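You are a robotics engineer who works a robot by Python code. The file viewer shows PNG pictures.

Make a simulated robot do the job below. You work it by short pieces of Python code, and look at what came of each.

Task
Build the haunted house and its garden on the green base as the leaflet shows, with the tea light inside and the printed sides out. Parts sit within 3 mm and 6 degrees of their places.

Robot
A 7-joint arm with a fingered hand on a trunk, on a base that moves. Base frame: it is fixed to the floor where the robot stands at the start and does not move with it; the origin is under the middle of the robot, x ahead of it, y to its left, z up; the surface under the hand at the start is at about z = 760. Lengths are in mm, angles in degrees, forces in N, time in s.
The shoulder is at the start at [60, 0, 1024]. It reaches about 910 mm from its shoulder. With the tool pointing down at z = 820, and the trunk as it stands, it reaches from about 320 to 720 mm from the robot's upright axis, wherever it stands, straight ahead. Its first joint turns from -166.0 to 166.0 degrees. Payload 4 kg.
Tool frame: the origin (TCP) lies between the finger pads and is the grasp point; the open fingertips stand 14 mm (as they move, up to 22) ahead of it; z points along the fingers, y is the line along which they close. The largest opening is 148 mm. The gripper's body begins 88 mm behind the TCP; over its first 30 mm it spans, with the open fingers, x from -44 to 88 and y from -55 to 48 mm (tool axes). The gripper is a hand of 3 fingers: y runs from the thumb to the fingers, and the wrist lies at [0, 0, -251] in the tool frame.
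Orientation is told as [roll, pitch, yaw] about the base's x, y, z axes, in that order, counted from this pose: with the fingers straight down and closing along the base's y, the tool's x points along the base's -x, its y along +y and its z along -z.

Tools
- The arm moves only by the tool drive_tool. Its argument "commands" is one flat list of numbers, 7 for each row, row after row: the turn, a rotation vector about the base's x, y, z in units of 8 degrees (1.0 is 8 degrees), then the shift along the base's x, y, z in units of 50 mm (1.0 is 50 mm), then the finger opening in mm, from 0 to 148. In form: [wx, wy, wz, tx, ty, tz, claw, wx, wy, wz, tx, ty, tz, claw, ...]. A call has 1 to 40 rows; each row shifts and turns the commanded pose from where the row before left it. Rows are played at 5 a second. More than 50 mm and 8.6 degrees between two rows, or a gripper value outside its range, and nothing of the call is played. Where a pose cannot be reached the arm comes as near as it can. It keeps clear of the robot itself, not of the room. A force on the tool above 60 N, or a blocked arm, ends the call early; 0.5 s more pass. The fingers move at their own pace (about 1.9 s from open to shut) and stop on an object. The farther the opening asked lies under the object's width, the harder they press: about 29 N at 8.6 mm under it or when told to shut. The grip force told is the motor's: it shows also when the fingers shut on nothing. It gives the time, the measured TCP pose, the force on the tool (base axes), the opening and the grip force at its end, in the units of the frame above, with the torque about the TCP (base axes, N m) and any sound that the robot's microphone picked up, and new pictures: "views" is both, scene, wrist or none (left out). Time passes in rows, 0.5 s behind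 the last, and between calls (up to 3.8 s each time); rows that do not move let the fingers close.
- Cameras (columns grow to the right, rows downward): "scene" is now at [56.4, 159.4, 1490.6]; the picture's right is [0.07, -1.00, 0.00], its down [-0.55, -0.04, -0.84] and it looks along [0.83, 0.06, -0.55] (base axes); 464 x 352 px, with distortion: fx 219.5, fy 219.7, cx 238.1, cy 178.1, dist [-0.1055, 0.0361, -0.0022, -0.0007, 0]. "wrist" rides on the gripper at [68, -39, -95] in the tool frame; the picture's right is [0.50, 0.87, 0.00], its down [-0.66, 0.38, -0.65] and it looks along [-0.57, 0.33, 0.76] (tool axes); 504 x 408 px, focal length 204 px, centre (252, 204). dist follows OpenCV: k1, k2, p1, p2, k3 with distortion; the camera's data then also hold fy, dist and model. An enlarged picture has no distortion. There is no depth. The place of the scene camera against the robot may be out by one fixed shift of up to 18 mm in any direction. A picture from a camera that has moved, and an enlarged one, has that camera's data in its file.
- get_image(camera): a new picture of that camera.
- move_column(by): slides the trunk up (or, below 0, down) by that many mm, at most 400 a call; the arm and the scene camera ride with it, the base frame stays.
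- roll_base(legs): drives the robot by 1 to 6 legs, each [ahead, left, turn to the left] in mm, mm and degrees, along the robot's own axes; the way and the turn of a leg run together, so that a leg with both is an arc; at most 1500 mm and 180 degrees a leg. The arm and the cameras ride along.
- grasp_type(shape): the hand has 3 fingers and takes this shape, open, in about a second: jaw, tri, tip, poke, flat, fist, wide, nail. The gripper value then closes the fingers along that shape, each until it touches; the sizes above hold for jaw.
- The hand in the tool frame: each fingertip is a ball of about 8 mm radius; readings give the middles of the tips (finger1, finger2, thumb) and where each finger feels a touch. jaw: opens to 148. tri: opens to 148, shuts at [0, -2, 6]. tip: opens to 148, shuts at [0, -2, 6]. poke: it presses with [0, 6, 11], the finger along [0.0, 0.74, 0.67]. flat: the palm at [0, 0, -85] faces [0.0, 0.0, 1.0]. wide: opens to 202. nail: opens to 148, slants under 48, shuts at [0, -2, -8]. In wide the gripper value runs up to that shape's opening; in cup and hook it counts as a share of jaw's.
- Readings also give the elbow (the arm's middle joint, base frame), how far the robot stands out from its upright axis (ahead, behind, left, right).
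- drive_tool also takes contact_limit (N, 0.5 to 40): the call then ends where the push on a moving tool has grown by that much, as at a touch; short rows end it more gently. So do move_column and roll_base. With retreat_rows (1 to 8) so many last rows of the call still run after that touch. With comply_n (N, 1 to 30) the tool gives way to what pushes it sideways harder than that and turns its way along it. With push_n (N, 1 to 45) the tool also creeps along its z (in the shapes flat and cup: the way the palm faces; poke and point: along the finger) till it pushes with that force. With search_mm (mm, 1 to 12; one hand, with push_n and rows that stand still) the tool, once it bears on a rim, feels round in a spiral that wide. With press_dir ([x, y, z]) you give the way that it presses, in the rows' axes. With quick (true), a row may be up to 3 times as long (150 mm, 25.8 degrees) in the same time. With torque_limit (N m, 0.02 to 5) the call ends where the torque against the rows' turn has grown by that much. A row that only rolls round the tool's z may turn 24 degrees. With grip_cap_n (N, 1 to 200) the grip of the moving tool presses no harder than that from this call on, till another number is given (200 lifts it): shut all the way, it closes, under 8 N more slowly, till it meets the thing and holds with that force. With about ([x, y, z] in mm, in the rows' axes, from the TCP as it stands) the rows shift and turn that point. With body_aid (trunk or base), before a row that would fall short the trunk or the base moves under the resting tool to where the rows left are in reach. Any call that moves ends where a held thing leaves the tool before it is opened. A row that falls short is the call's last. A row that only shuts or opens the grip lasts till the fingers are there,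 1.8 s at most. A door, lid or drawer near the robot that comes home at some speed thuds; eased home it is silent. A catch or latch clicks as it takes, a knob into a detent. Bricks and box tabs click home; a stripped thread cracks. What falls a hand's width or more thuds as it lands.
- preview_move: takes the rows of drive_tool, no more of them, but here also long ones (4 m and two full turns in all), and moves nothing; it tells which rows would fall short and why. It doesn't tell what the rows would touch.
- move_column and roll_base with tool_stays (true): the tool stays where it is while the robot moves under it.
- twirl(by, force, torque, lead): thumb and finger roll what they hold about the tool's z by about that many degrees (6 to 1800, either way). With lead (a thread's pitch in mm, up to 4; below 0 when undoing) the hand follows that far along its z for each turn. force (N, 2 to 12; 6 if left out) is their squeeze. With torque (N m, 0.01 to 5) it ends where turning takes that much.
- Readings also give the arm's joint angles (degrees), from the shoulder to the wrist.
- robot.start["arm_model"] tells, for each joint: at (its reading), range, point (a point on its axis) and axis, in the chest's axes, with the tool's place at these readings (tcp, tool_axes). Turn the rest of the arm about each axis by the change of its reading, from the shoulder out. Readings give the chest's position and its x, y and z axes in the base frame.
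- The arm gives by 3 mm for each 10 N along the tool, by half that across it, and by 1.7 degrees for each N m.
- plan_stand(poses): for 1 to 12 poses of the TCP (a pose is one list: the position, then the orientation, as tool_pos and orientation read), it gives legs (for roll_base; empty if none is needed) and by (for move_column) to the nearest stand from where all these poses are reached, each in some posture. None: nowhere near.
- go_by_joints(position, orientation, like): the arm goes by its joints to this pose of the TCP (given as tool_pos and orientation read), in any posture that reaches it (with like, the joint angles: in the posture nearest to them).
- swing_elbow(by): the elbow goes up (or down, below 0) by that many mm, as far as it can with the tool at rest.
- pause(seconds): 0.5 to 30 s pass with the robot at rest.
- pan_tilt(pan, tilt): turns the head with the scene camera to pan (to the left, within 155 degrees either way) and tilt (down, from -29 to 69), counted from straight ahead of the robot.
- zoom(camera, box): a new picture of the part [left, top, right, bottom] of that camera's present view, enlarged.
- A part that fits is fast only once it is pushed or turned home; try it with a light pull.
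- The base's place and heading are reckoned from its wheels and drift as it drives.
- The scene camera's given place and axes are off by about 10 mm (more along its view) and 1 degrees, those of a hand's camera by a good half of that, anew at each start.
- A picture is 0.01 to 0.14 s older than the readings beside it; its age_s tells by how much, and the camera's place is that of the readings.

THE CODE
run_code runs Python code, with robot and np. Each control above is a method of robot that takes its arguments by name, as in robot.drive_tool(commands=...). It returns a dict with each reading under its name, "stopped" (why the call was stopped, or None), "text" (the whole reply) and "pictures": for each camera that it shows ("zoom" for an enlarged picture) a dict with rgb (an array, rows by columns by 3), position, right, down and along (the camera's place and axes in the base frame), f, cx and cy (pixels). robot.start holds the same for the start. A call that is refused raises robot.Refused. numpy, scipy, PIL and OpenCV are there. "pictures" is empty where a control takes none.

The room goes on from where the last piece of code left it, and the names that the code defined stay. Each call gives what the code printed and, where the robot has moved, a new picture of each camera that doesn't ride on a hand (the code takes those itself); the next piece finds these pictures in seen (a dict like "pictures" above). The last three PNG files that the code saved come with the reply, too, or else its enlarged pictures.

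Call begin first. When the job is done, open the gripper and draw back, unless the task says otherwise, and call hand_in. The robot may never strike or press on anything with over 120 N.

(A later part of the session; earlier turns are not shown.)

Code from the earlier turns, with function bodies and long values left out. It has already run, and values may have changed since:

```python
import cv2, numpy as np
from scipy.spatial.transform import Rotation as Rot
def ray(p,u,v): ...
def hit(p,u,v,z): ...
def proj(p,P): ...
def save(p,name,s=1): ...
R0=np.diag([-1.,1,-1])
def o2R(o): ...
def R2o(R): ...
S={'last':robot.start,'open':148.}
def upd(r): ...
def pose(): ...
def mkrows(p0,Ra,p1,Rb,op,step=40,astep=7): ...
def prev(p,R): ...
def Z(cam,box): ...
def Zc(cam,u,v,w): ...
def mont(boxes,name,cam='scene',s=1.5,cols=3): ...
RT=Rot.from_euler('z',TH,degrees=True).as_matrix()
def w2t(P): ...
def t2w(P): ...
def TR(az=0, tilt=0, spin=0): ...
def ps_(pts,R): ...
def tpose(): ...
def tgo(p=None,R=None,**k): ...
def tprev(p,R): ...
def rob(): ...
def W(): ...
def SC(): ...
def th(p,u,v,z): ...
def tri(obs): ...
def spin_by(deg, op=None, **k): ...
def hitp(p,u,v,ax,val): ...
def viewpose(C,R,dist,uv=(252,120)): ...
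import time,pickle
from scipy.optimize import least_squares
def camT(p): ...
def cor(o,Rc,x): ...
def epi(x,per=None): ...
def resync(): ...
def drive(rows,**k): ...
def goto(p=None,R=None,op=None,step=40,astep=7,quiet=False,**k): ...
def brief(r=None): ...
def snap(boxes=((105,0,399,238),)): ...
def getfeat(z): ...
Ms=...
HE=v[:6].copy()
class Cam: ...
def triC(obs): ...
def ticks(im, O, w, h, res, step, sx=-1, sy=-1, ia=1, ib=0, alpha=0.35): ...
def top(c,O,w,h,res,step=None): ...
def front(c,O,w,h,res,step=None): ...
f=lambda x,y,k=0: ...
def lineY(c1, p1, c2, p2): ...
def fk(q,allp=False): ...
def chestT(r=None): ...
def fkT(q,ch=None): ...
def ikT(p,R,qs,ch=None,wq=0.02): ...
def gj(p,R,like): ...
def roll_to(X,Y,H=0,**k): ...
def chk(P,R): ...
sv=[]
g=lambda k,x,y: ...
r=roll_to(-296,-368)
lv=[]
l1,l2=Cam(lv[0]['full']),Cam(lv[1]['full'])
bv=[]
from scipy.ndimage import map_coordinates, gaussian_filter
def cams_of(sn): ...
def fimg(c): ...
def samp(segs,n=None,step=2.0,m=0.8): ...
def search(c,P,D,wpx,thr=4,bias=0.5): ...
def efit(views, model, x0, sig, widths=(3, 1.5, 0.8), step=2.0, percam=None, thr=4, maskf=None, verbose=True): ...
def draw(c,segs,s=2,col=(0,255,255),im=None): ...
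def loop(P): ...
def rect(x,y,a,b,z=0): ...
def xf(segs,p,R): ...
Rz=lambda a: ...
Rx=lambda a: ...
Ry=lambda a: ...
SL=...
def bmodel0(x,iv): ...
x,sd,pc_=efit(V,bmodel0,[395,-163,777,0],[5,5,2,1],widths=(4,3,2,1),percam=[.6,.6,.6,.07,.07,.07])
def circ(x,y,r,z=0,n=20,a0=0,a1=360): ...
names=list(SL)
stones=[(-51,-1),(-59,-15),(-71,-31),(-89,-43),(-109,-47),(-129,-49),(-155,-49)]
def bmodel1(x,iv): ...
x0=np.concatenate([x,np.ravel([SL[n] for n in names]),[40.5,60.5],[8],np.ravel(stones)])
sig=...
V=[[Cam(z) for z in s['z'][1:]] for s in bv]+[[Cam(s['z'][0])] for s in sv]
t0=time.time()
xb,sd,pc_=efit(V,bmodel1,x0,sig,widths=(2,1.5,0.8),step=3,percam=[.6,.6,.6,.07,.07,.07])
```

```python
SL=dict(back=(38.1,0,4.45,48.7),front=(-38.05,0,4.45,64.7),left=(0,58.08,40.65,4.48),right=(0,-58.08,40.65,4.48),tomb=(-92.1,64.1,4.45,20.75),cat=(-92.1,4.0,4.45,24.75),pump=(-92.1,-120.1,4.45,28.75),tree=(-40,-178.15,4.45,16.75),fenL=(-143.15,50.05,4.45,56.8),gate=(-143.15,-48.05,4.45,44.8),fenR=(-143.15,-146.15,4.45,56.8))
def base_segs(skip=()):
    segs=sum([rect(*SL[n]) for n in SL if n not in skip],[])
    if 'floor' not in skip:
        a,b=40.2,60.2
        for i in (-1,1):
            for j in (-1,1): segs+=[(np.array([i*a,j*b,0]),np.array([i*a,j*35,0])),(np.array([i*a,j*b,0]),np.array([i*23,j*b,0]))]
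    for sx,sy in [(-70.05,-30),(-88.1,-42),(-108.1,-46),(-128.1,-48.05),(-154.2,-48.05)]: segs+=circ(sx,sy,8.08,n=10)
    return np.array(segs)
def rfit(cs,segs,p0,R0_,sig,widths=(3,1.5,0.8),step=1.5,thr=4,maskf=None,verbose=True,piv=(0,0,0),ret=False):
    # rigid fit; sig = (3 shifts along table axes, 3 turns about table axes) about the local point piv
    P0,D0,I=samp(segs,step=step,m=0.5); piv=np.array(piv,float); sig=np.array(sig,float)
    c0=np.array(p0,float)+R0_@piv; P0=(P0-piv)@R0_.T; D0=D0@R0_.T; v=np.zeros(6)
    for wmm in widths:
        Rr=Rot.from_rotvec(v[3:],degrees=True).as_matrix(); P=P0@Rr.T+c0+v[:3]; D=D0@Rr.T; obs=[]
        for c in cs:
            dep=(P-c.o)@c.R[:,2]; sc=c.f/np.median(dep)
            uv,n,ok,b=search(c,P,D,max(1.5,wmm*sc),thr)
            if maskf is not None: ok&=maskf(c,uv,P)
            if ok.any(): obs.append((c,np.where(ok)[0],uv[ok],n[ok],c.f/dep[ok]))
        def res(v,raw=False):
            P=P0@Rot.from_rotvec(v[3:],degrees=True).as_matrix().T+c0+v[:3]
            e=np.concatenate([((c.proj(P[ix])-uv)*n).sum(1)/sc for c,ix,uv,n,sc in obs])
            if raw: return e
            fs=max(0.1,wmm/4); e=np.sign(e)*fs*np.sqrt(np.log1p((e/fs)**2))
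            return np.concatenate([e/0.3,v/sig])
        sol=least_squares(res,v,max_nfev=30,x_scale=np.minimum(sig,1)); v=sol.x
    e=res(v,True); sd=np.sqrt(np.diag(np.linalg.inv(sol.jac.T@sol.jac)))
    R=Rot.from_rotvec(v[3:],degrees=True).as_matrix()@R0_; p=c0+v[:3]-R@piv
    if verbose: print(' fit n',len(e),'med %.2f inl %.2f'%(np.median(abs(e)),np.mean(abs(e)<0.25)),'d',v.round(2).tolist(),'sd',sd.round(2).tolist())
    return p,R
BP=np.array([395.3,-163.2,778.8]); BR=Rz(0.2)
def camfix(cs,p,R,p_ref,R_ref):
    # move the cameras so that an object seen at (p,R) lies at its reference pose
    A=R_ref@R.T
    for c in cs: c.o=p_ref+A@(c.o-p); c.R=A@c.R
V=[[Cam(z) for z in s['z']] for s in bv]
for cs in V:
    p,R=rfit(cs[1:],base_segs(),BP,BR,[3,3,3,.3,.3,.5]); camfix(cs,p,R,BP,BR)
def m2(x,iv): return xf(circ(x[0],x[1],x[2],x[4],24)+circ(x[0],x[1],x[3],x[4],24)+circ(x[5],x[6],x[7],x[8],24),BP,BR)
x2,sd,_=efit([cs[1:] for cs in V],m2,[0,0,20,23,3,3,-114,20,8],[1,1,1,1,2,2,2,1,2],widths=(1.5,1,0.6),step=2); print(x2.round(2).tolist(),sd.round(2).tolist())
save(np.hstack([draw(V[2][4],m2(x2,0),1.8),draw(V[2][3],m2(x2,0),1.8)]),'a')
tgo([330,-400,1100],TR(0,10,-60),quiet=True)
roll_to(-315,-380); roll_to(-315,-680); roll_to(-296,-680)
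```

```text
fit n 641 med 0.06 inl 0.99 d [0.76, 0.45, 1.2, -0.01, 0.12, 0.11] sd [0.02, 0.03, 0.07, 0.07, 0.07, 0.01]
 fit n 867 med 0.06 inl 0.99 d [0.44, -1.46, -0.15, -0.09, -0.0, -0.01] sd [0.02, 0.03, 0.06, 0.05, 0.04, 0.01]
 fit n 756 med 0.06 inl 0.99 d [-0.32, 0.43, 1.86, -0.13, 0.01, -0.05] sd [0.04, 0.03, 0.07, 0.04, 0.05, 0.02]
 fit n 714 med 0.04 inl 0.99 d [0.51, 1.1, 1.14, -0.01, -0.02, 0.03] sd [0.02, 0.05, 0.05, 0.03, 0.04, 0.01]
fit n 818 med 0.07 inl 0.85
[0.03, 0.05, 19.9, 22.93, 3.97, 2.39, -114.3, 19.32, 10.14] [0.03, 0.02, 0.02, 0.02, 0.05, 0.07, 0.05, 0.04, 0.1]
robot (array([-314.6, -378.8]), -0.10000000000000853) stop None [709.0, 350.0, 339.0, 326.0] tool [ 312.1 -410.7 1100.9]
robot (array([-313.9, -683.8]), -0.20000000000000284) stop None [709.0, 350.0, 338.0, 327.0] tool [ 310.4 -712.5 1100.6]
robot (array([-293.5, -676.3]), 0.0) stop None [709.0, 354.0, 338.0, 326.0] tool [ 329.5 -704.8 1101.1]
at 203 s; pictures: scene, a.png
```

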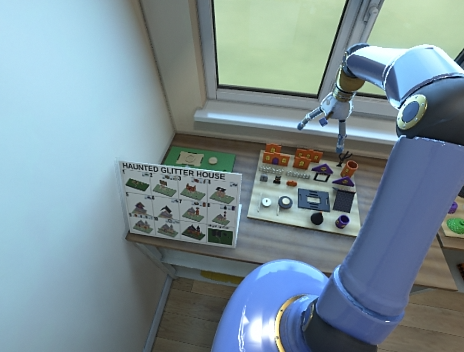

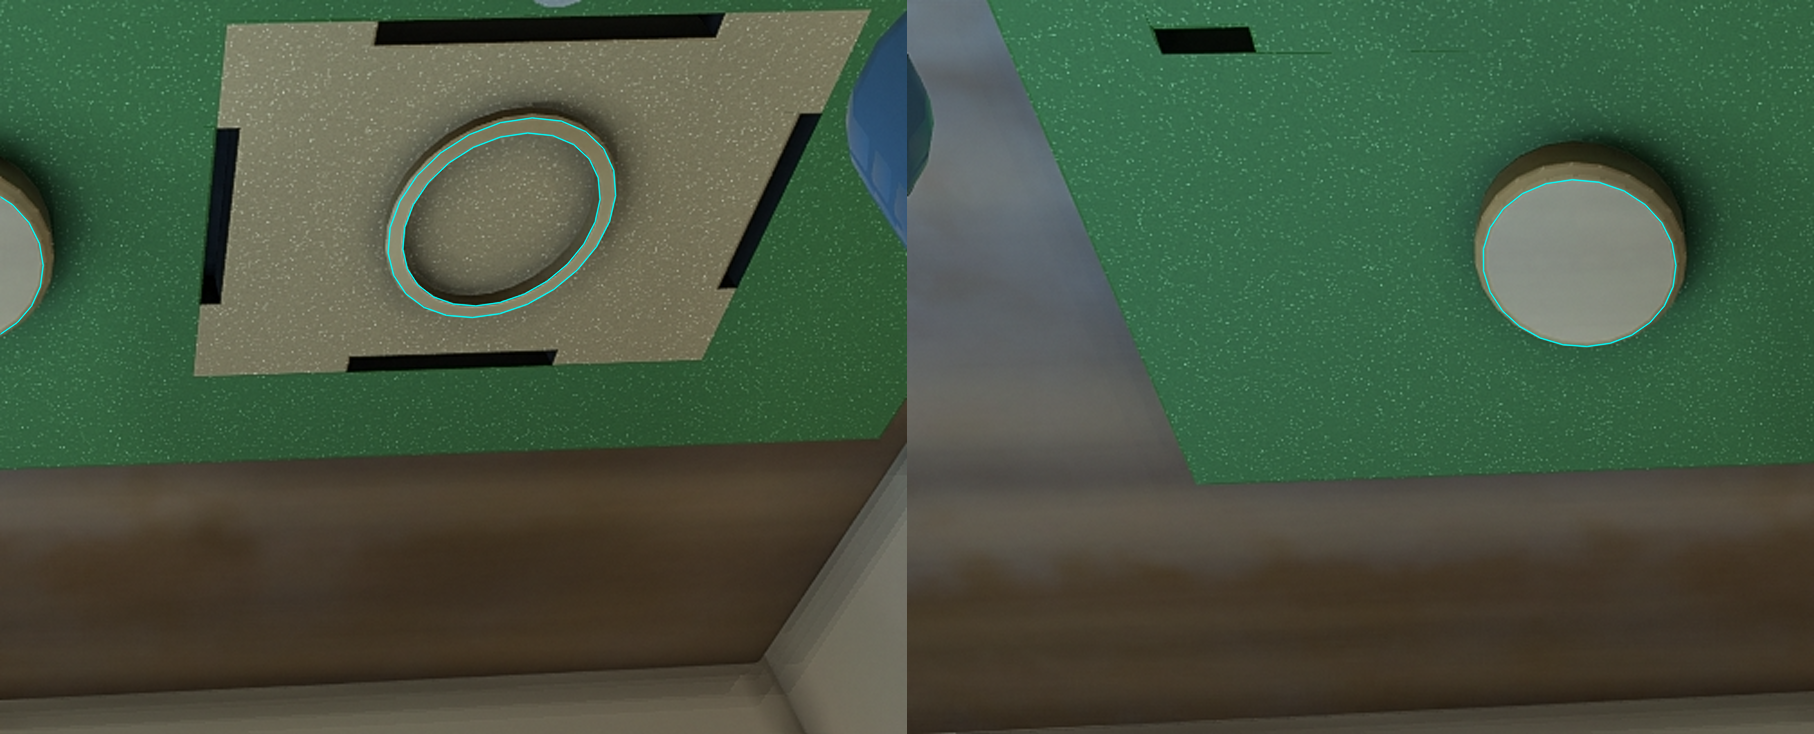

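```python
BOX4=[(105,0,399,238),(105,0,255,121),(250,0,400,121),(120,100,270,221),(240,100,390,221)]
tv=[]
for P,R in [([390,-700,930],TR(0,25,-30)),([390,-570,930],TR(10,25,-30)),([380,-850,940],TR(-10,25,-30)),([420,-690,950],TR(0,15,-90)),([290,-570,900],TR(10,20,-30)),([290,-720,900],TR(0,20,-30))]:
    if chk(P,R)<1:
        tgo(P,R,quiet=True); upd(robot.pause(seconds=0.5)); tv.append(snap(BOX4))
save(np.vstack([np.hstack([s['z'][0]['rgb'] for s in tv[i:i+3]]) for i in (0,3)]),'a',1.25)
```

```text
chk [390, -700, 930] err 0.0 q [ 14.5  47.2  17.1  89.6 -28.6  21.6 -40.9] elbow [  29.1 -732.4 1357. ] wrist [ 284.  -700.1 1157.2] ext 520.0
chk [390, -570, 930] err 0.0 q [  0.3  47.9  14.5  87.3 -25.5  22.4 -31.2] elbow [  38.1 -667.4 1353.2] wrist [ 285.7 -588.5 1157.2] ext 528.0
chk [380, -850, 940] err 0.0 q [ 30.6  48.6  20.7  85.4 -27.2  25.  -57.6] elbow [   8.  -804.2 1350.4] wrist [ 275.6 -831.7 1167.2] ext 534.0
chk [420, -690, 950] err 0.0 q [  6.8  54.1  10.1  66.6 -10.8  45.1   4.7] elbow [  56.9 -704.  1322.1] wrist [ 355.  -690.1 1192.1] ext 592.0
chk [290, -570, 900] err 0.0 q [ -2.3  40.6  11.8 107.3 -31.6  14.6 -20.7] elbow [  10.6 -657.9 1385.8] wrist [ 205.6 -585.  1135.6] ext 450.0
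chk [290, -720, 900] err 0.0 q [ 18.1  40.2  15.4 109.2 -31.9  13.6 -38.1] elbow [  -0.2 -741.8 1387.9] wrist [ 204.2 -720.1 1135.6] ext 442.0
at 216 s; pictures: scene, a.png
```

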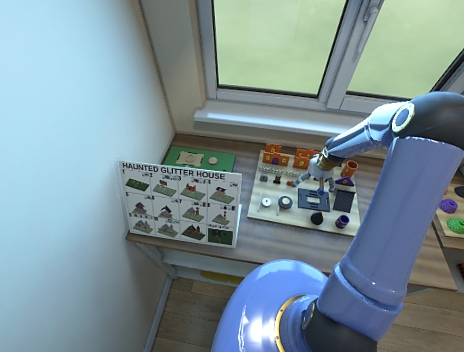

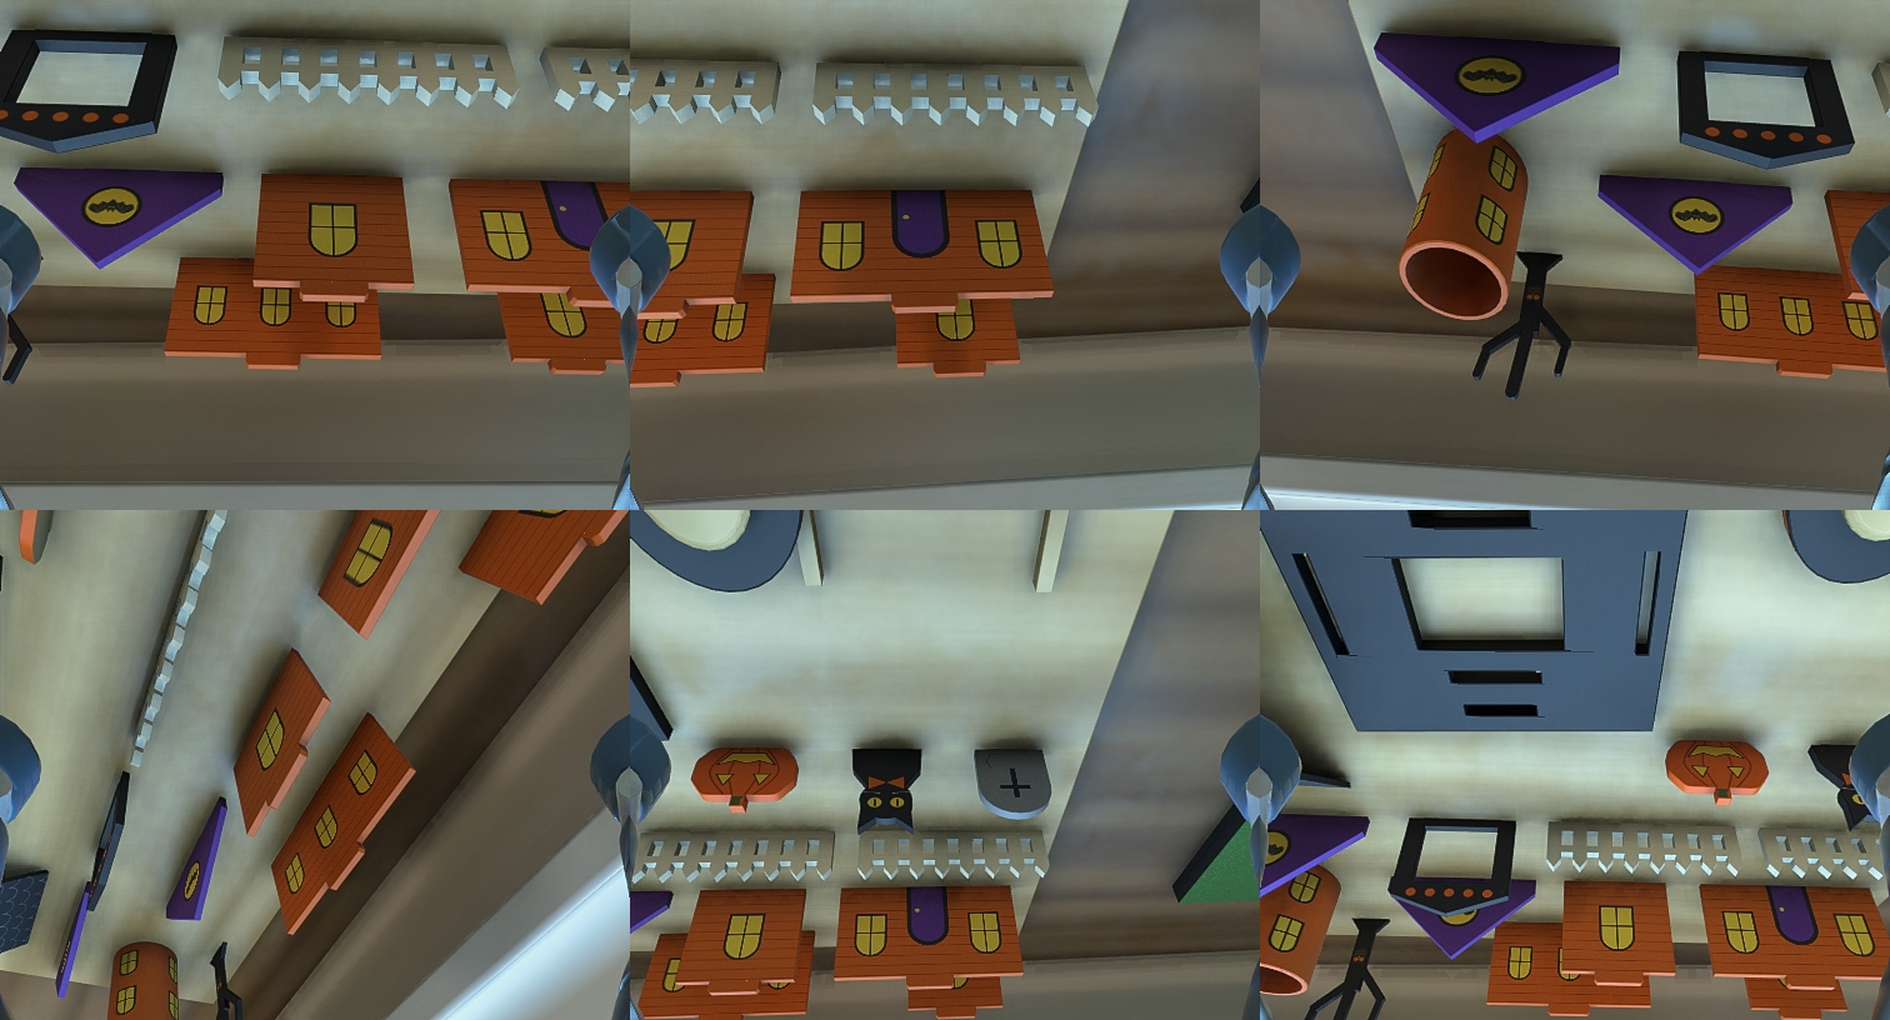

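```python
TV=[[Cam(z) for z in s['z']] for s in tv]
print('front wall corners',triC([(TV[1][0],(802-630)/1.25,191/1.25),(TV[4][0],(841-630)/1.25,(886-510)/1.25),(TV[0][0],450/1.25,180/1.25)]),triC([(TV[1][0],(1032-630)/1.25,190/1.25),(TV[4][0],(1012-630)/1.25,(884-510)/1.25)]))
print('back wall',triC([(TV[0][0],179/1.25,258/1.25),(TV[2][0],(1694-1260)/1.25,267/1.25),(TV[3][0],272/1.25,(867-510)/1.25)]))
print('pumpkin',triC([(TV[4][0],(737-630)/1.25,(802-510)/1.25),(TV[5][0],(1722-1260)/1.25,(794-510)/1.25)]))
def best(cs,O,ex,ey,w,h,res):
    out=None
    for c in cs:
        im=c.warp(O,ex,ey,w,h,res); m=cv2.erode((im.sum(2)>0).astype(np.uint8),np.ones((7,7)))>0
        if out is None: out=im
        else: out[m]=im[m]
    return out
def frontv(cs,O,w,h,res,step=10,yaw=-1.2): return ticks(best(cs,O,Rz(yaw)@[0,-1,0],[0,0,-1],w,h,res),O,w,h,res,step,ia=1,ib=2,alpha=0.25)
def topv(cs,O,w,h,res,step=10): return ticks(best(cs,O,[0,-1,0],[-1,0,0],w,h,res),O,w,h,res,step,alpha=0.25)
save(np.vstack([frontv(TV[1],[435,-620,820],300,110,6),frontv(TV[0],[488,-690,820],300,110,6)]),'a')
```

```text
front wall corners (array([ 433.7, -633.1,  774.5]), [0.57, 0.86, 0.56]) (array([ 439.9, -511.8,  772.1]), [0.58, 0.58])
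back wall (array([ 485.8, -785.8,  774.4]), [0.85, 0.43, 0.68])
pumpkin (array([ 324.4, -655.5,  810.5]), [0.29, 0.29])
at 216 s; pictures: a.png
```

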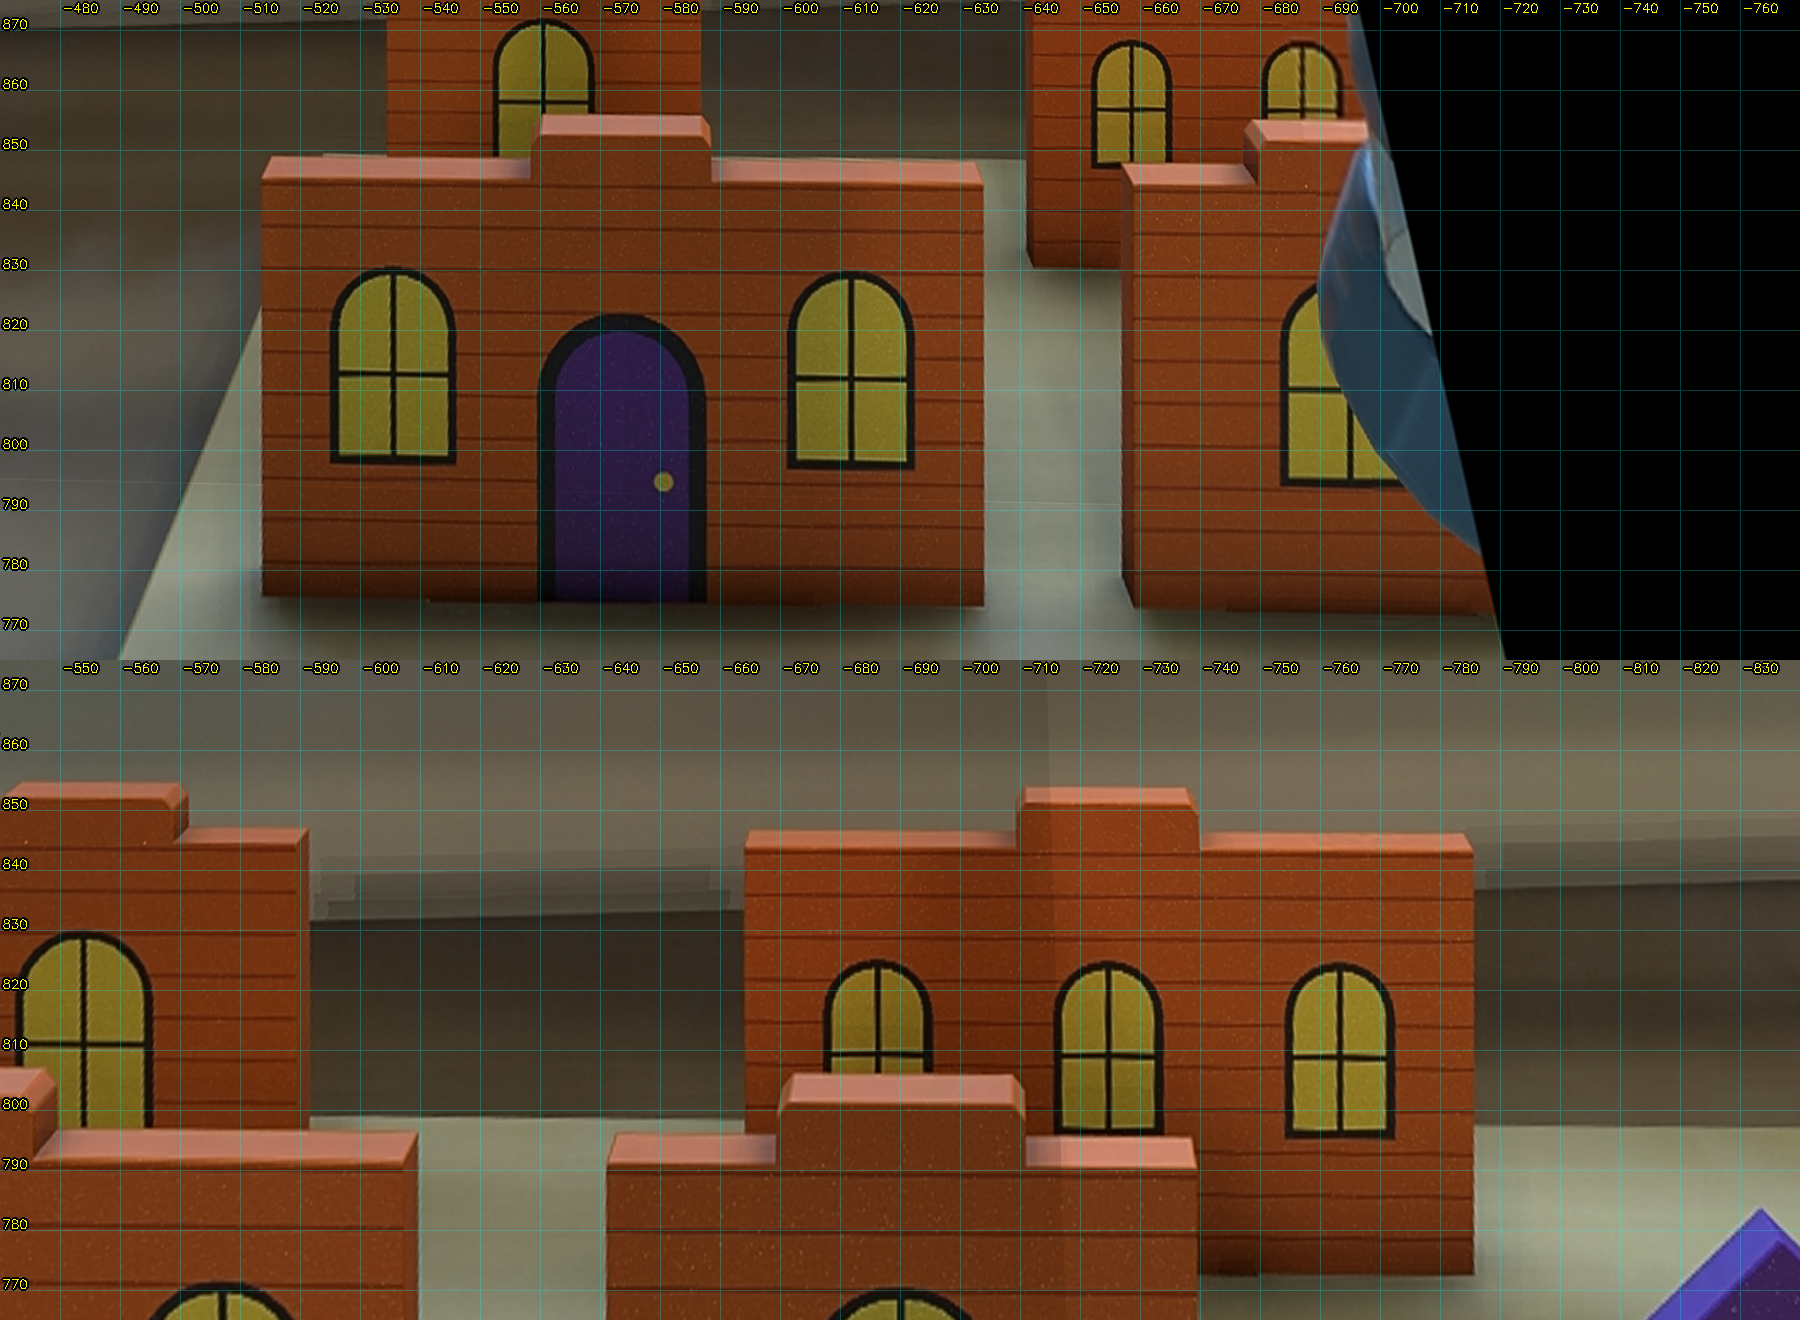

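```python
def plate_segs(poly,t,camloc,prints=(),zmin=-99,skip=None):
    # poly: (y,z) counter-clockwise seen with y right, z up; camloc: camera in the plate's frame
    poly=np.array(poly,float); segs=[]; c=np.array(camloc,float)
    near=-t/2 if c[0]<0 else t/2; face=abs(c[0])>t/2
    for a,b in loop(poly):
        if max(a[1],b[1])<=zmin: continue
        d=b-a; n=np.array([d[1],-d[0]]); vis=n@(c[1:]-a)>0
        if face or vis: segs.append((np.r_[near,a],np.r_[near,b]))
        if vis: segs.append((np.r_[-near,a],np.r_[-near,b]))
    if c[0]<-t/2:
        for a,b in prints: segs.append((np.r_[-t/2,a],np.r_[-t/2,b]))
    return np.array(segs)
def wallpoly(W,tb,H=70,tt=30,th=7,dep=12,ch=1.2,cb=1.5):
    return [(-W/2,0),(-tb/2,0),(-tb/2,-dep+cb),(-tb/2+cb,-dep),(tb/2-cb,-dep),(tb/2,-dep+cb),(tb/2,0),(W/2,0),(W/2,H),(tt/2,H),(tt/2,H+th-ch),(tt/2-ch,H+th),(-tt/2+ch,H+th),(-tt/2,H+th-ch),(-tt/2,H),(-W/2,H)]
PARTS={}
PARTS['back']=dict(poly=wallpoly(120,48),t=4.,p=np.array([489.,-725,774.5]),R=Rz(-1.4))
PARTS['front']=dict(poly=wallpoly(120,64),t=4.,p=np.array([437.,-573.5,774.5]),R=Rz(-1.6))
PARTS['sideA']=dict(poly=wallpoly(71,40),t=4.,p=np.array([493.,-555,774.5]),R=Rz(-1.4))
PARTS['sideB']=dict(poly=wallpoly(71,40),t=4.,p=np.array([434.,-694.5,774.5]),R=Rz(-1.4))
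def psegs(n,cam,p=None,R=None,zmin=-99):
    d=PARTS[n]; p=d['p'] if p is None else p; R=d['R'] if R is None else R
    return plate_segs(d['poly'],d['t'],R.T@(cam.o-p),d.get('prints',()),zmin)
def fitshape(n,W,tb,views):
    d=PARTS[n]
    def m(x,iv):
        R=Rot.from_euler('xyz',[0,x[4],x[3]],degrees=True).as_matrix()
        return xf(plate_segs(wallpoly(x[5],tb,x[6],x[7],x[8]),x[9],d['R'].T@(views[iv][0].o-d['p']),zmin=0.1),x[:3],R)
    x,sd,pc=efit(views,m,[*d['p'],-1.4,0,W,70,30,7,4],[3,3,2,1,2,1,.3,1,1,.5],widths=(2,1.2,0.6),step=3,percam=[.6,.6,.6,.07,.07,.07])
    print(n,x.round(2).tolist()); d['p']=x[:3]; d['R']=Rot.from_euler('xyz',[0,x[4],x[3]],degrees=True).as_matrix(); return x
t0=time.time()
fitshape('front',120,64,[TV[1][1:],TV[0][1:],TV[4][1:]])
fitshape('sideB',71,40,[TV[0][1:],TV[3][1:],TV[5][1:]])
fitshape('back',120,48,[TV[0][1:],TV[2][1:],TV[3][1:]])
fitshape('sideA',71,40,[TV[0][1:],TV[1][1:],TV[3][1:]])
print(time.time()-t0)
save(np.hstack([cv2.resize(tv[k]['full']['rgb'],None,fx=1.8,fy=1.8,interpolation=cv2.INTER_CUBIC) for k in (0,3)]),'a')
```

```text
fit n 362 med 0.04 inl 0.98
front [437.81, -573.68, 774.8, -1.75, -0.12, 120.3, 70.01, 29.93, 7.46, 4.1]
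fit n 440 med 0.06 inl 0.92
sideB [434.12, -693.19, 774.58, -1.72, 0.14, 71.2, 70.0, 30.11, 7.5, 3.81]
fit n 493 med 0.05 inl 0.96
back [488.3, -724.77, 774.25, -1.79, 0.01, 120.56, 69.99, 29.88, 7.57, 4.08]
fit n 265 med 0.06 inl 0.94
sideA [494.69, -554.5, 774.52, -1.72, 0.01, 71.84, 70.0, 30.47, 7.51, 0.14]
14.508869886398315
at 216 s; pictures: a.png
```

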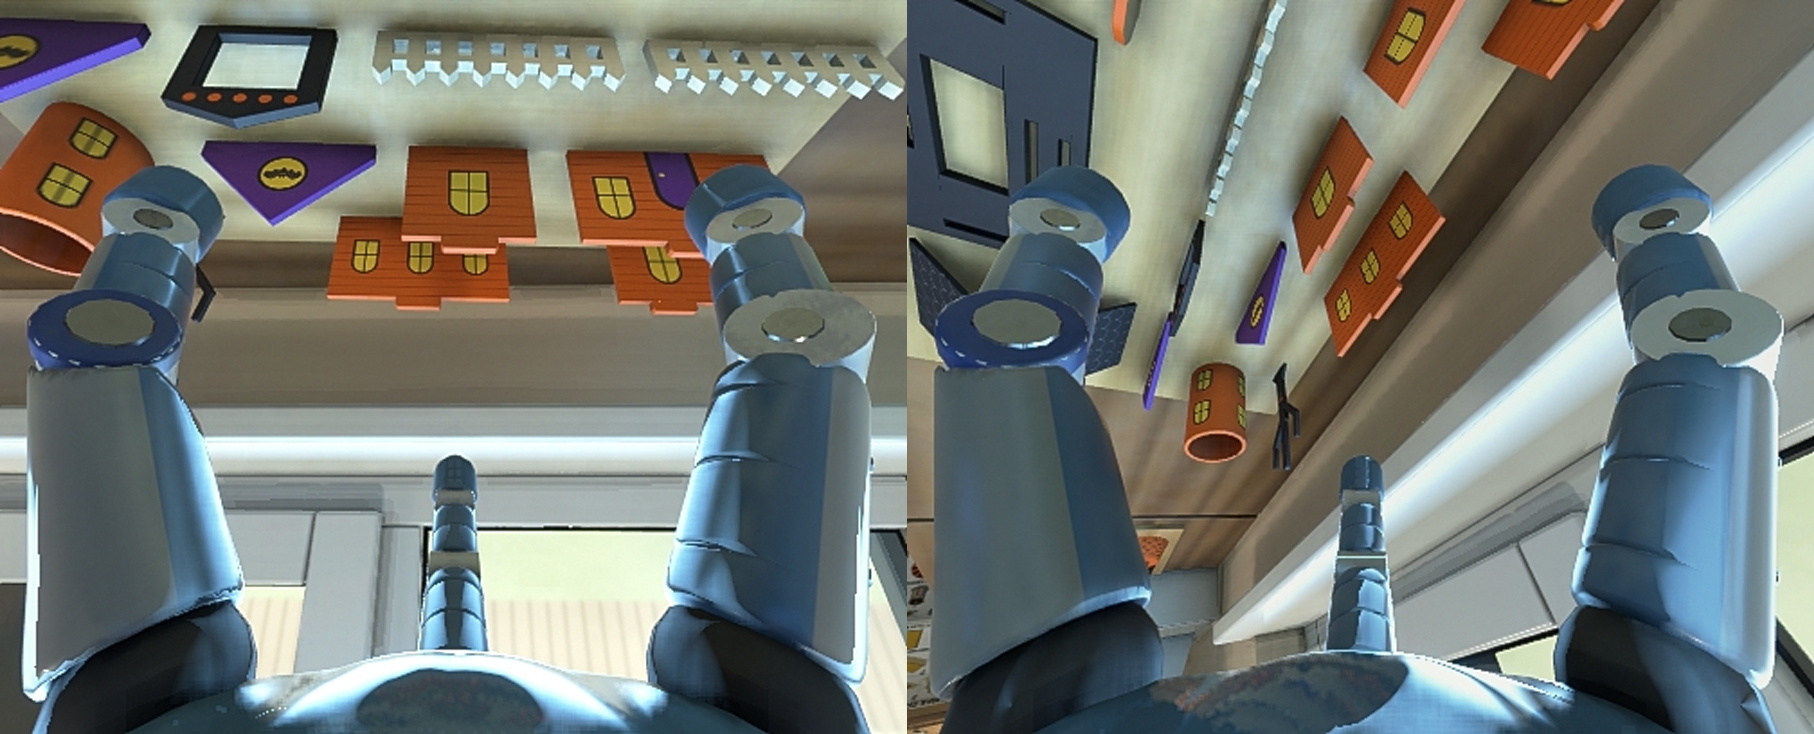

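```python
PARTS['sideA']['p'][0]=493.5
for n,W_,tb in (('back',120,48),('front',120,64),('sideA',71.2,40),('sideB',71.2,40)): PARTS[n]['poly']=wallpoly(W_,tb,th=7.5)
f0,f3=Cam(tv[0]['full']),Cam(tv[3]['full'])
print('sill low',lineY(f0,(455/1.8,405/1.8),f3,((1400-907)/1.8,443/1.8)),'sill top',lineY(f0,(455/1.8,437/1.8),f3,((1430-907)/1.8,462/1.8)))
def hand_caps(op,nail=False):
    rho=8+op/2; caps=[]
    s=np.clip((rho-10)/72,0,1)
    prof=[(rho,6),(rho+15.6*(1-s)**1.3+1*s,-8-7*s),(45+0.6*(rho-10)-15*s*s,-38-10*s),(42,-90)]
    for a in (-90,30,150):
        d=np.array([np.cos(np.radians(a)),np.sin(np.radians(a)),0])
        P=[d*r+[0,0,z] for r,z in prof]
        caps+=[(P[0],P[1],8.5),(P[1],P[2],10.5),(P[2],P[3],12)]
    return caps
def hand_pts(op,body=True):
    out=[]
    for k,(a,b,r) in enumerate(hand_caps(op)):
        for t in np.linspace(0,1,6): out.append([*(a+t*(b-a)),r,k])
    if body:
        for z in (-110,-130): 
            for a in range(0,360,30): out.append([28*np.cos(np.radians(a)),28*np.sin(np.radians(a)),z,24,9])
        for z in (-160,-190,-220,-251): out.append([0,0,z,45,10])
        out+=[[68,-39,-103,22,11],[60,-35,-125,20,11]]
    return np.array(out)
from matplotlib.path import Path
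def d_poly(poly,q):
    poly=np.array(poly,float); A=poly; B=np.roll(poly,-1,0); d=B-A
    t=np.clip(((q[:,None]-A)*d).sum(2)/(d*d).sum(1),0,1); dist=np.linalg.norm(q[:,None]-A-t[...,None]*d,axis=2).min(1)
    return np.where(Path(poly).contains_points(q),0,dist)
def d_box(P,lo,hi): return np.linalg.norm(np.maximum(0,np.maximum(np.array(lo)-P,P-np.array(hi))),axis=1)
def d_part(d,P):
    Q=(P-d['p'])@d['R']
    if 'poly' in d: return np.hypot(np.maximum(0,abs(Q[:,0])-d['t']/2),d_poly(d['poly'],Q[:,1:]))
    if 'box' in d: return d_box(Q,*d['box'])
    if 'rev' in d: return d_poly(d['rev'],np.c_[np.hypot(Q[:,0],Q[:,1]),Q[:,2]])
    if 'prism' in d: return np.hypot(np.maximum(0,abs(Q[:,0])-d['len']/2),d_poly(d['prism'],Q[:,1:]))
def d_env(P):
    return dict(sill=d_box(P,[531,-1400,872],[700,-160,904]),wall=np.minimum(580-P[:,0],-16-P[:,1]),table=d_box(P,[-22,-1320,0],[600,0,760]),
      tray=d_box(P,[130,-955,750],[520,-485,775]),base=d_box(P,[232,-378,750],[463,-45,779]),
      leaflet=np.hypot(np.maximum(0,-452-P[:,1]),d_poly([(5,760),(202,760),(160,1030),(153,1030)],P[:,[0,2]])))
def clear(P,R,op,skip=(),q=None,show=4):
    H=hand_pts(op); W_=H[:,:3]@R.T+P; rad=H[:,3]; idx=H[:,4]
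    if q is not None:
        J=fkT(q)[2]; A=np.vstack([np.linspace(J[1],J[3],8),np.linspace(J[3],J[5],10)]); W_=np.vstack([W_,A]); rad=np.r_[rad,np.full(len(A),55)]; idx=np.r_[idx,np.full(len(A),12)]
    D=d_env(W_); D.update({n:d_part(d,W_) for n,d in PARTS.items() if n not in skip})
    out=sorted([(round(float((v-rad).min()),1),n,int(idx[(v-rad).argmin()])) for n,v in D.items() if n not in skip])
    return out[:show]
def fmask(c,uv,P):
    # hide what lies behind the fingers or the palm
    Rt=c.R@Ms.T; pt=c.o-Rt@(np.array([68,-39,-95.])+Ms@HE[:3])
    ok=np.ones(len(P),bool); r=P-c.o; L=np.linalg.norm(r,axis=1); r=r/L[:,None]
    H=hand_pts(getattr(c,'op',S['last']['opening']),False); Wd=H[:,:3]@Rt.T+pt-c.o
    t=r@Wd.T; dist=np.sqrt(np.maximum(0,(Wd**2).sum(1)[None]-t**2))
    return ~((dist<H[:,3][None]+1.5)&(t<L[:,None]+4)).any(1)
def pinch_pose(d,zl,yl,tilt,roll=0,flip=False,p=None,R=None):
    # TCP pose for a pinch at local (0,yl,zl); thumb on the printed side unless flip; tilt>0 puts the wrist on the printed side
    p=d['p'] if p is None else p; R=d['R'] if R is None else R
    Rt=R@Rx(roll)@Ry(-tilt)@Rz(90 if flip else -90)@R0
    rho=(16+d['t'])/np.cos(np.radians(tilt))/1.5
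    return p+R@[0,yl,zl]-Rt@[0,-rho/4,6],Rt
r=upd(robot.move_column(by=-50,tool_stays=True)); print(r['chest position'])
for t in (13,15,17,19):
    P,R=pinch_pose(PARTS['back'],65,0,t)
    q,e=ikT(P,R,[3,70,0,35,0,50,0]); print(t,P,q,round(e,1),clear(P,R,24,q=q)); tprev(P,R)
```

```text
sill low [540.7 901. ] sill top [554.9 921.4]
Traceback (most recent call last):
  File "code49", line 25, in <module>
    from matplotlib.path import Path
ModuleNotFoundError: No module named 'matplotlib'
at 216 s; pictures: none, as the robot has not moved
```

```python
def d_poly(poly,q):
    poly=np.array(poly,float); A=poly; B=np.roll(poly,-1,0); d=B-A
    t=np.clip(((q[:,None]-A)*d).sum(2)/(d*d).sum(1),0,1); dist=np.linalg.norm(q[:,None]-A-t[...,None]*d,axis=2).min(1)
    cr=((A[:,1]>q[:,None,1])!=(B[:,1]>q[:,None,1]))&(q[:,None,0]<d[:,0]*(q[:,None,1]-A[:,1])/np.where(d[:,1]==0,1e-9,d[:,1])+A[:,0])
    return np.where(cr.sum(1)%2==1,0,dist)
def d_box(P,lo,hi): return np.linalg.norm(np.maximum(0,np.maximum(np.array(lo)-P,P-np.array(hi))),axis=1)
def d_part(d,P):
    Q=(P-d['p'])@d['R']
    if 'poly' in d: return np.hypot(np.maximum(0,abs(Q[:,0])-d['t']/2),d_poly(d['poly'],Q[:,1:]))
    if 'box' in d: return d_box(Q,*d['box'])
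    if 'rev' in d: return d_poly(d['rev'],np.c_[np.hypot(Q[:,0],Q[:,1]),Q[:,2]])
    if 'prism' in d: return np.hypot(np.maximum(0,abs(Q[:,0])-d['len']/2),d_poly(d['prism'],Q[:,1:]))
def d_env(P):
    return dict(sill=d_box(P,[531,-1400,890],[700,-160,935]),wall=np.minimum(580-P[:,0],-16-P[:,1]),table=d_box(P,[-22,-1320,0],[600,0,760]),
      tray=d_box(P,[130,-955,750],[520,-485,775]),base=d_box(P,[232,-378,750],[463,-45,779]),
      leaflet=np.hypot(np.maximum(0,-452-P[:,1]),d_poly([(5,760),(202,760),(160,1030),(153,1030)],P[:,[0,2]])))
def clear(P,R,op,skip=(),q=None,show=4):
    H=hand_pts(op); W_=H[:,:3]@R.T+P; rad=H[:,3]; idx=H[:,4]
    if q is not None:
        J=fkT(q)[2]; A=np.vstack([np.linspace(J[1],J[3],8),np.linspace(J[3],J[5],10)]); W_=np.vstack([W_,A]); rad=np.r_[rad,np.full(len(A),55)]; idx=np.r_[idx,np.full(len(A),12)]
    D=d_env(W_); D.update({n:d_part(d,W_) for n,d in PARTS.items() if n not in skip})
    out=sorted([(round(float((v-rad).min()),1),n,int(idx[(v-rad).argmin()])) for n,v in D.items() if n not in skip])
    return out[:show]
def fmask(c,uv,P):
    Rt=c.R@Ms.T; pt=c.o-Rt@(np.array([68,-39,-95.])+Ms@HE[:3])
    r=P-c.o; L=np.linalg.norm(r,axis=1); r=r/L[:,None]
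    H=hand_pts(getattr(c,'op',S['last']['opening']),False); Wd=H[:,:3]@Rt.T+pt-c.o
    t=r@Wd.T; dist=np.sqrt(np.maximum(0,(Wd**2).sum(1)[None]-t**2))
    return ~((dist<H[:,3][None]+1.5)&(t<L[:,None]+4)).any(1)
def pinch_pose(d,zl,yl,tilt,roll=0,flip=False,p=None,R=None):
    p=d['p'] if p is None else p; R=d['R'] if R is None else R
    Rt=R@Rx(roll)@Ry(-tilt)@Rz(90 if flip else -90)@R0
    rho=(16+d['t'])/np.cos(np.radians(tilt))/1.5
    return p+R@[0,yl,zl]-Rt@[0,-rho/4,6],Rt
sg=[(np.array([x,y,z]),np.array([x,y-50,z])) for x,z in((531,890),(531,920)) for y in range(-500,-1200,-50)]
save(np.hstack([draw(f0,sg,1.8),draw(f3,sg,1.8)]),'a')
r=upd(robot.move_column(by=-50,tool_stays=True)); print(r['chest position'])
for t in (13,15,17,19):
    P,R=pinch_pose(PARTS['back'],65,0,t)
    q,e=ikT(P,R,[3,70,0,35,0,50,0]); print(t,P,q,round(e,1),clear(P,R,24,q=q)); tprev(P,R)
```

```text
[851.7, 446.4, 1104.0]
13 [ 490.3 -724.8  845.9] [ 4.  85.1  0.4 12.7  0.1 68.3 -2.3] 5.4 [(2.6, 'back', 3), (6.5, 'sideB', 1), (11.5, 'sill', 5), (52.0, 'tray', 0)]
would fall short: row 1 (row 1: the arm is stretched; short by 6.0 mm and 2.0 degrees; no clear posture reaches the last pose from here; it does with the base 100.0 mm ahead and 0.0 to the left; it does with the tool turned by [-14.0, -5.0, 0.0] degrees about the base axes; with body_aid the robot looks for a place from which the rows are in reach)
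fingertips at the last pose, as now bent (base frame): [[1167.0, -320.0, 849.0], [1033.0, -367.0, 849.0], [1060.0, -230.0, 821.0]]
15 [ 490.1 -724.8  845.9] [ 4.1 82.2  0.5 18.7  0.2 64.1 -2.4] 0.1 [(2.5, 'back', 3), (5.0, 'sideB', 1), (13.2, 'sill', 5), (51.5, 'tray', 0)]
every row is in reach
fingertips at the last pose, as now bent (base frame): [[1167.0, -320.0, 850.0], [1033.0, -367.0, 850.0], [1060.0, -231.0, 818.0]]
17 [ 489.9 -724.8  846. ] [ 4.2 76.   0.6 31.9  0.1 55.1 -2.5] 0.0 [(2.4, 'back', 3), (3.6, 'sideB', 1), (15.0, 'sill', 5), (50.9, 'tray', 0)]
every row is in reach
fingertips at the last pose, as now bent (base frame): [[1166.0, -319.0, 852.0], [1032.0, -366.0, 852.0], [1061.0, -232.0, 816.0]]
19 [ 489.7 -724.8  846.1] [ 4.3 72.7  0.8 39.2  0.1 49.1 -2.5] 0.0 [(2.3, 'back', 3), (2.3, 'sideB', 1), (16.8, 'sill', 5), (50.4, 'tray', 0)]
every row is in reach
fingertips at the last pose, as now bent (base frame): [[1166.0, -319.0, 853.0], [1032.0, -366.0, 853.0], [1061.0, -233.0, 813.0]]
at 218 s; pictures: scene, a.png
```

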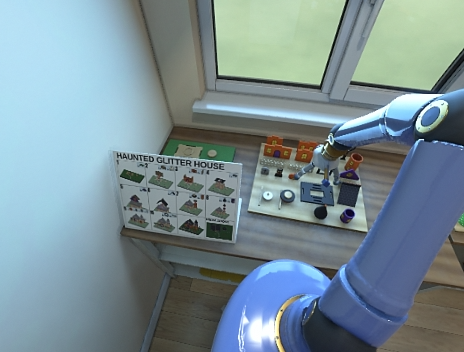

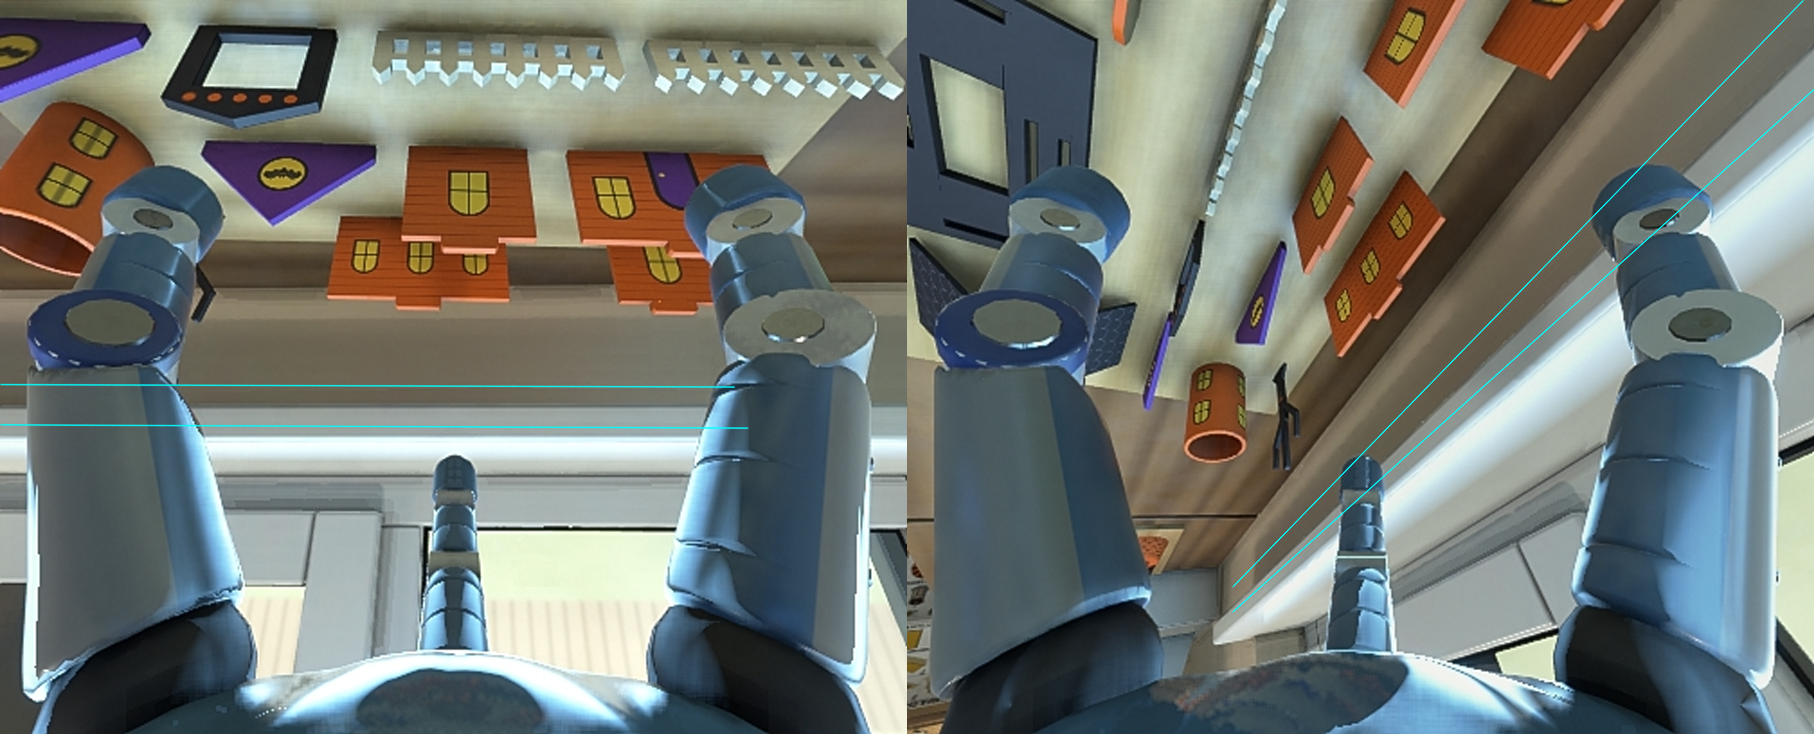

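```python
PCAM=np.array([68,-39,-94.6])+Ms@HE[:3]; MCAM=Ms@Rot.from_rotvec(HE[3:],degrees=True).as_matrix()
def toolof(c):
    Rt=c.R@MCAM.T; return c.o-Rt@PCAM,Rt
def cmdT(): return w2t(S['cp']),RT.T@S['cR']
def rel(dp=(0,0,0),dR=None,**k):
    p,R=cmdT(); return tgo(p+np.array(dp,float),R if dR is None else dR@R,**k)
def boxfor(c,P,pad=6,minw=60):
    uv=c.proj(np.array(P,float).reshape(-1,3)); uv=np.clip(uv,0,[c.im.shape[1],c.im.shape[0]])
    lo=uv.min(0)-pad; hi=uv.max(0)+pad; H,W_=c.im.shape[:2]
    w=min(max(hi[0]-lo[0],(hi[1]-lo[1])*W_/H,minw),W_); h=w*H/W_; m=(lo+hi)/2
    x0=np.clip(m[0]-w/2,0,W_-w); y0=np.clip(m[1]-h/2,0,H-h); return [x0,y0,x0+w,y0+h]
def look(*Ps,pad=6,minw=70,wait=True):
    if wait: upd(robot.pause(seconds=0.5))
    f=Cam(W()); cs=[Cam(Z('wrist',boxfor(f,P,pad,minw))) for P in Ps]
    for c in [f]+cs: c.op=S['last']['opening']
    return f,cs
def ppts(n,p=None,R=None,zmin=-99,zmax=999):
    d=PARTS[n]; p=d['p'] if p is None else p; R=d['R'] if R is None else R
    return np.array([[0,y,np.clip(z,zmin,zmax)] for y,z in d['poly']])@R.T+p
def eul(R): return Rot.from_matrix(R).as_euler('xyz',degrees=True).round(2).tolist()
def fitpart(n,cs,p=None,R=None,sig=(3,3,1,.3,1,1),zmin=0.1,widths=(3,1.5,0.8,0.5),piv=(0,0,35),**k):
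    d=PARTS[n]; p=d['p'] if p is None else p; R=d['R'] if R is None else R
    for wd in (widths[:2],widths[2:]):
        sg=psegs(n,cs[0],p,R,zmin)
        p,R=rfit(cs,sg,p,R,sig,widths=wd,maskf=fmask,piv=piv,verbose=(wd==widths[2:]),**k)
    return p,R,xf(sg,p,R)
P,R=pinch_pose(PARTS['back'],65,0,17)
tgo([330,-725,940],op=24,quiet=True)
tgo([420,-725,930],R,quiet=True)
print(clear(P+[0,0,28],R,24))
tgo(P+[0,0,28],R,step=15)
f,cs=look(ppts('back',zmin=0))
p,Rp,sg=fitpart('back',cs); print(p,eul(Rp)); print(toolof(f)[0],cmdT()[0],tpose()[0])
save(np.hstack([draw(f,[],1.8),draw(cs[0],sg,1.8)]),'a')
```

```text
[(8.9, 'back', 0), (15.0, 'sill', 5), (22.8, 'sideB', 1), (64.0, 'wall', 5)]
t 222.7 T-pos [ 488.9 -722.8  873.8] F [-0.4  0.6  0.7] Tq [-0.02, -0.0, 0.01] open 23.0 grip 0.1 stop None {}
 fit n 237 med 0.07 inl 0.81 d [-0.05, -0.05, 0.07, -0.07, 0.0, -0.0] sd [0.32, 0.06, 0.22, 0.12, 0.52, 0.08]
[ 486.5 -724.9  776.2] [0.01, 0.6, -1.82]
[ 490.1 -723.6  873.9] [ 489.9 -724.8  874. ] [ 489.3 -722.9  873.7]
at 223 s; pictures: scene, a.png
```

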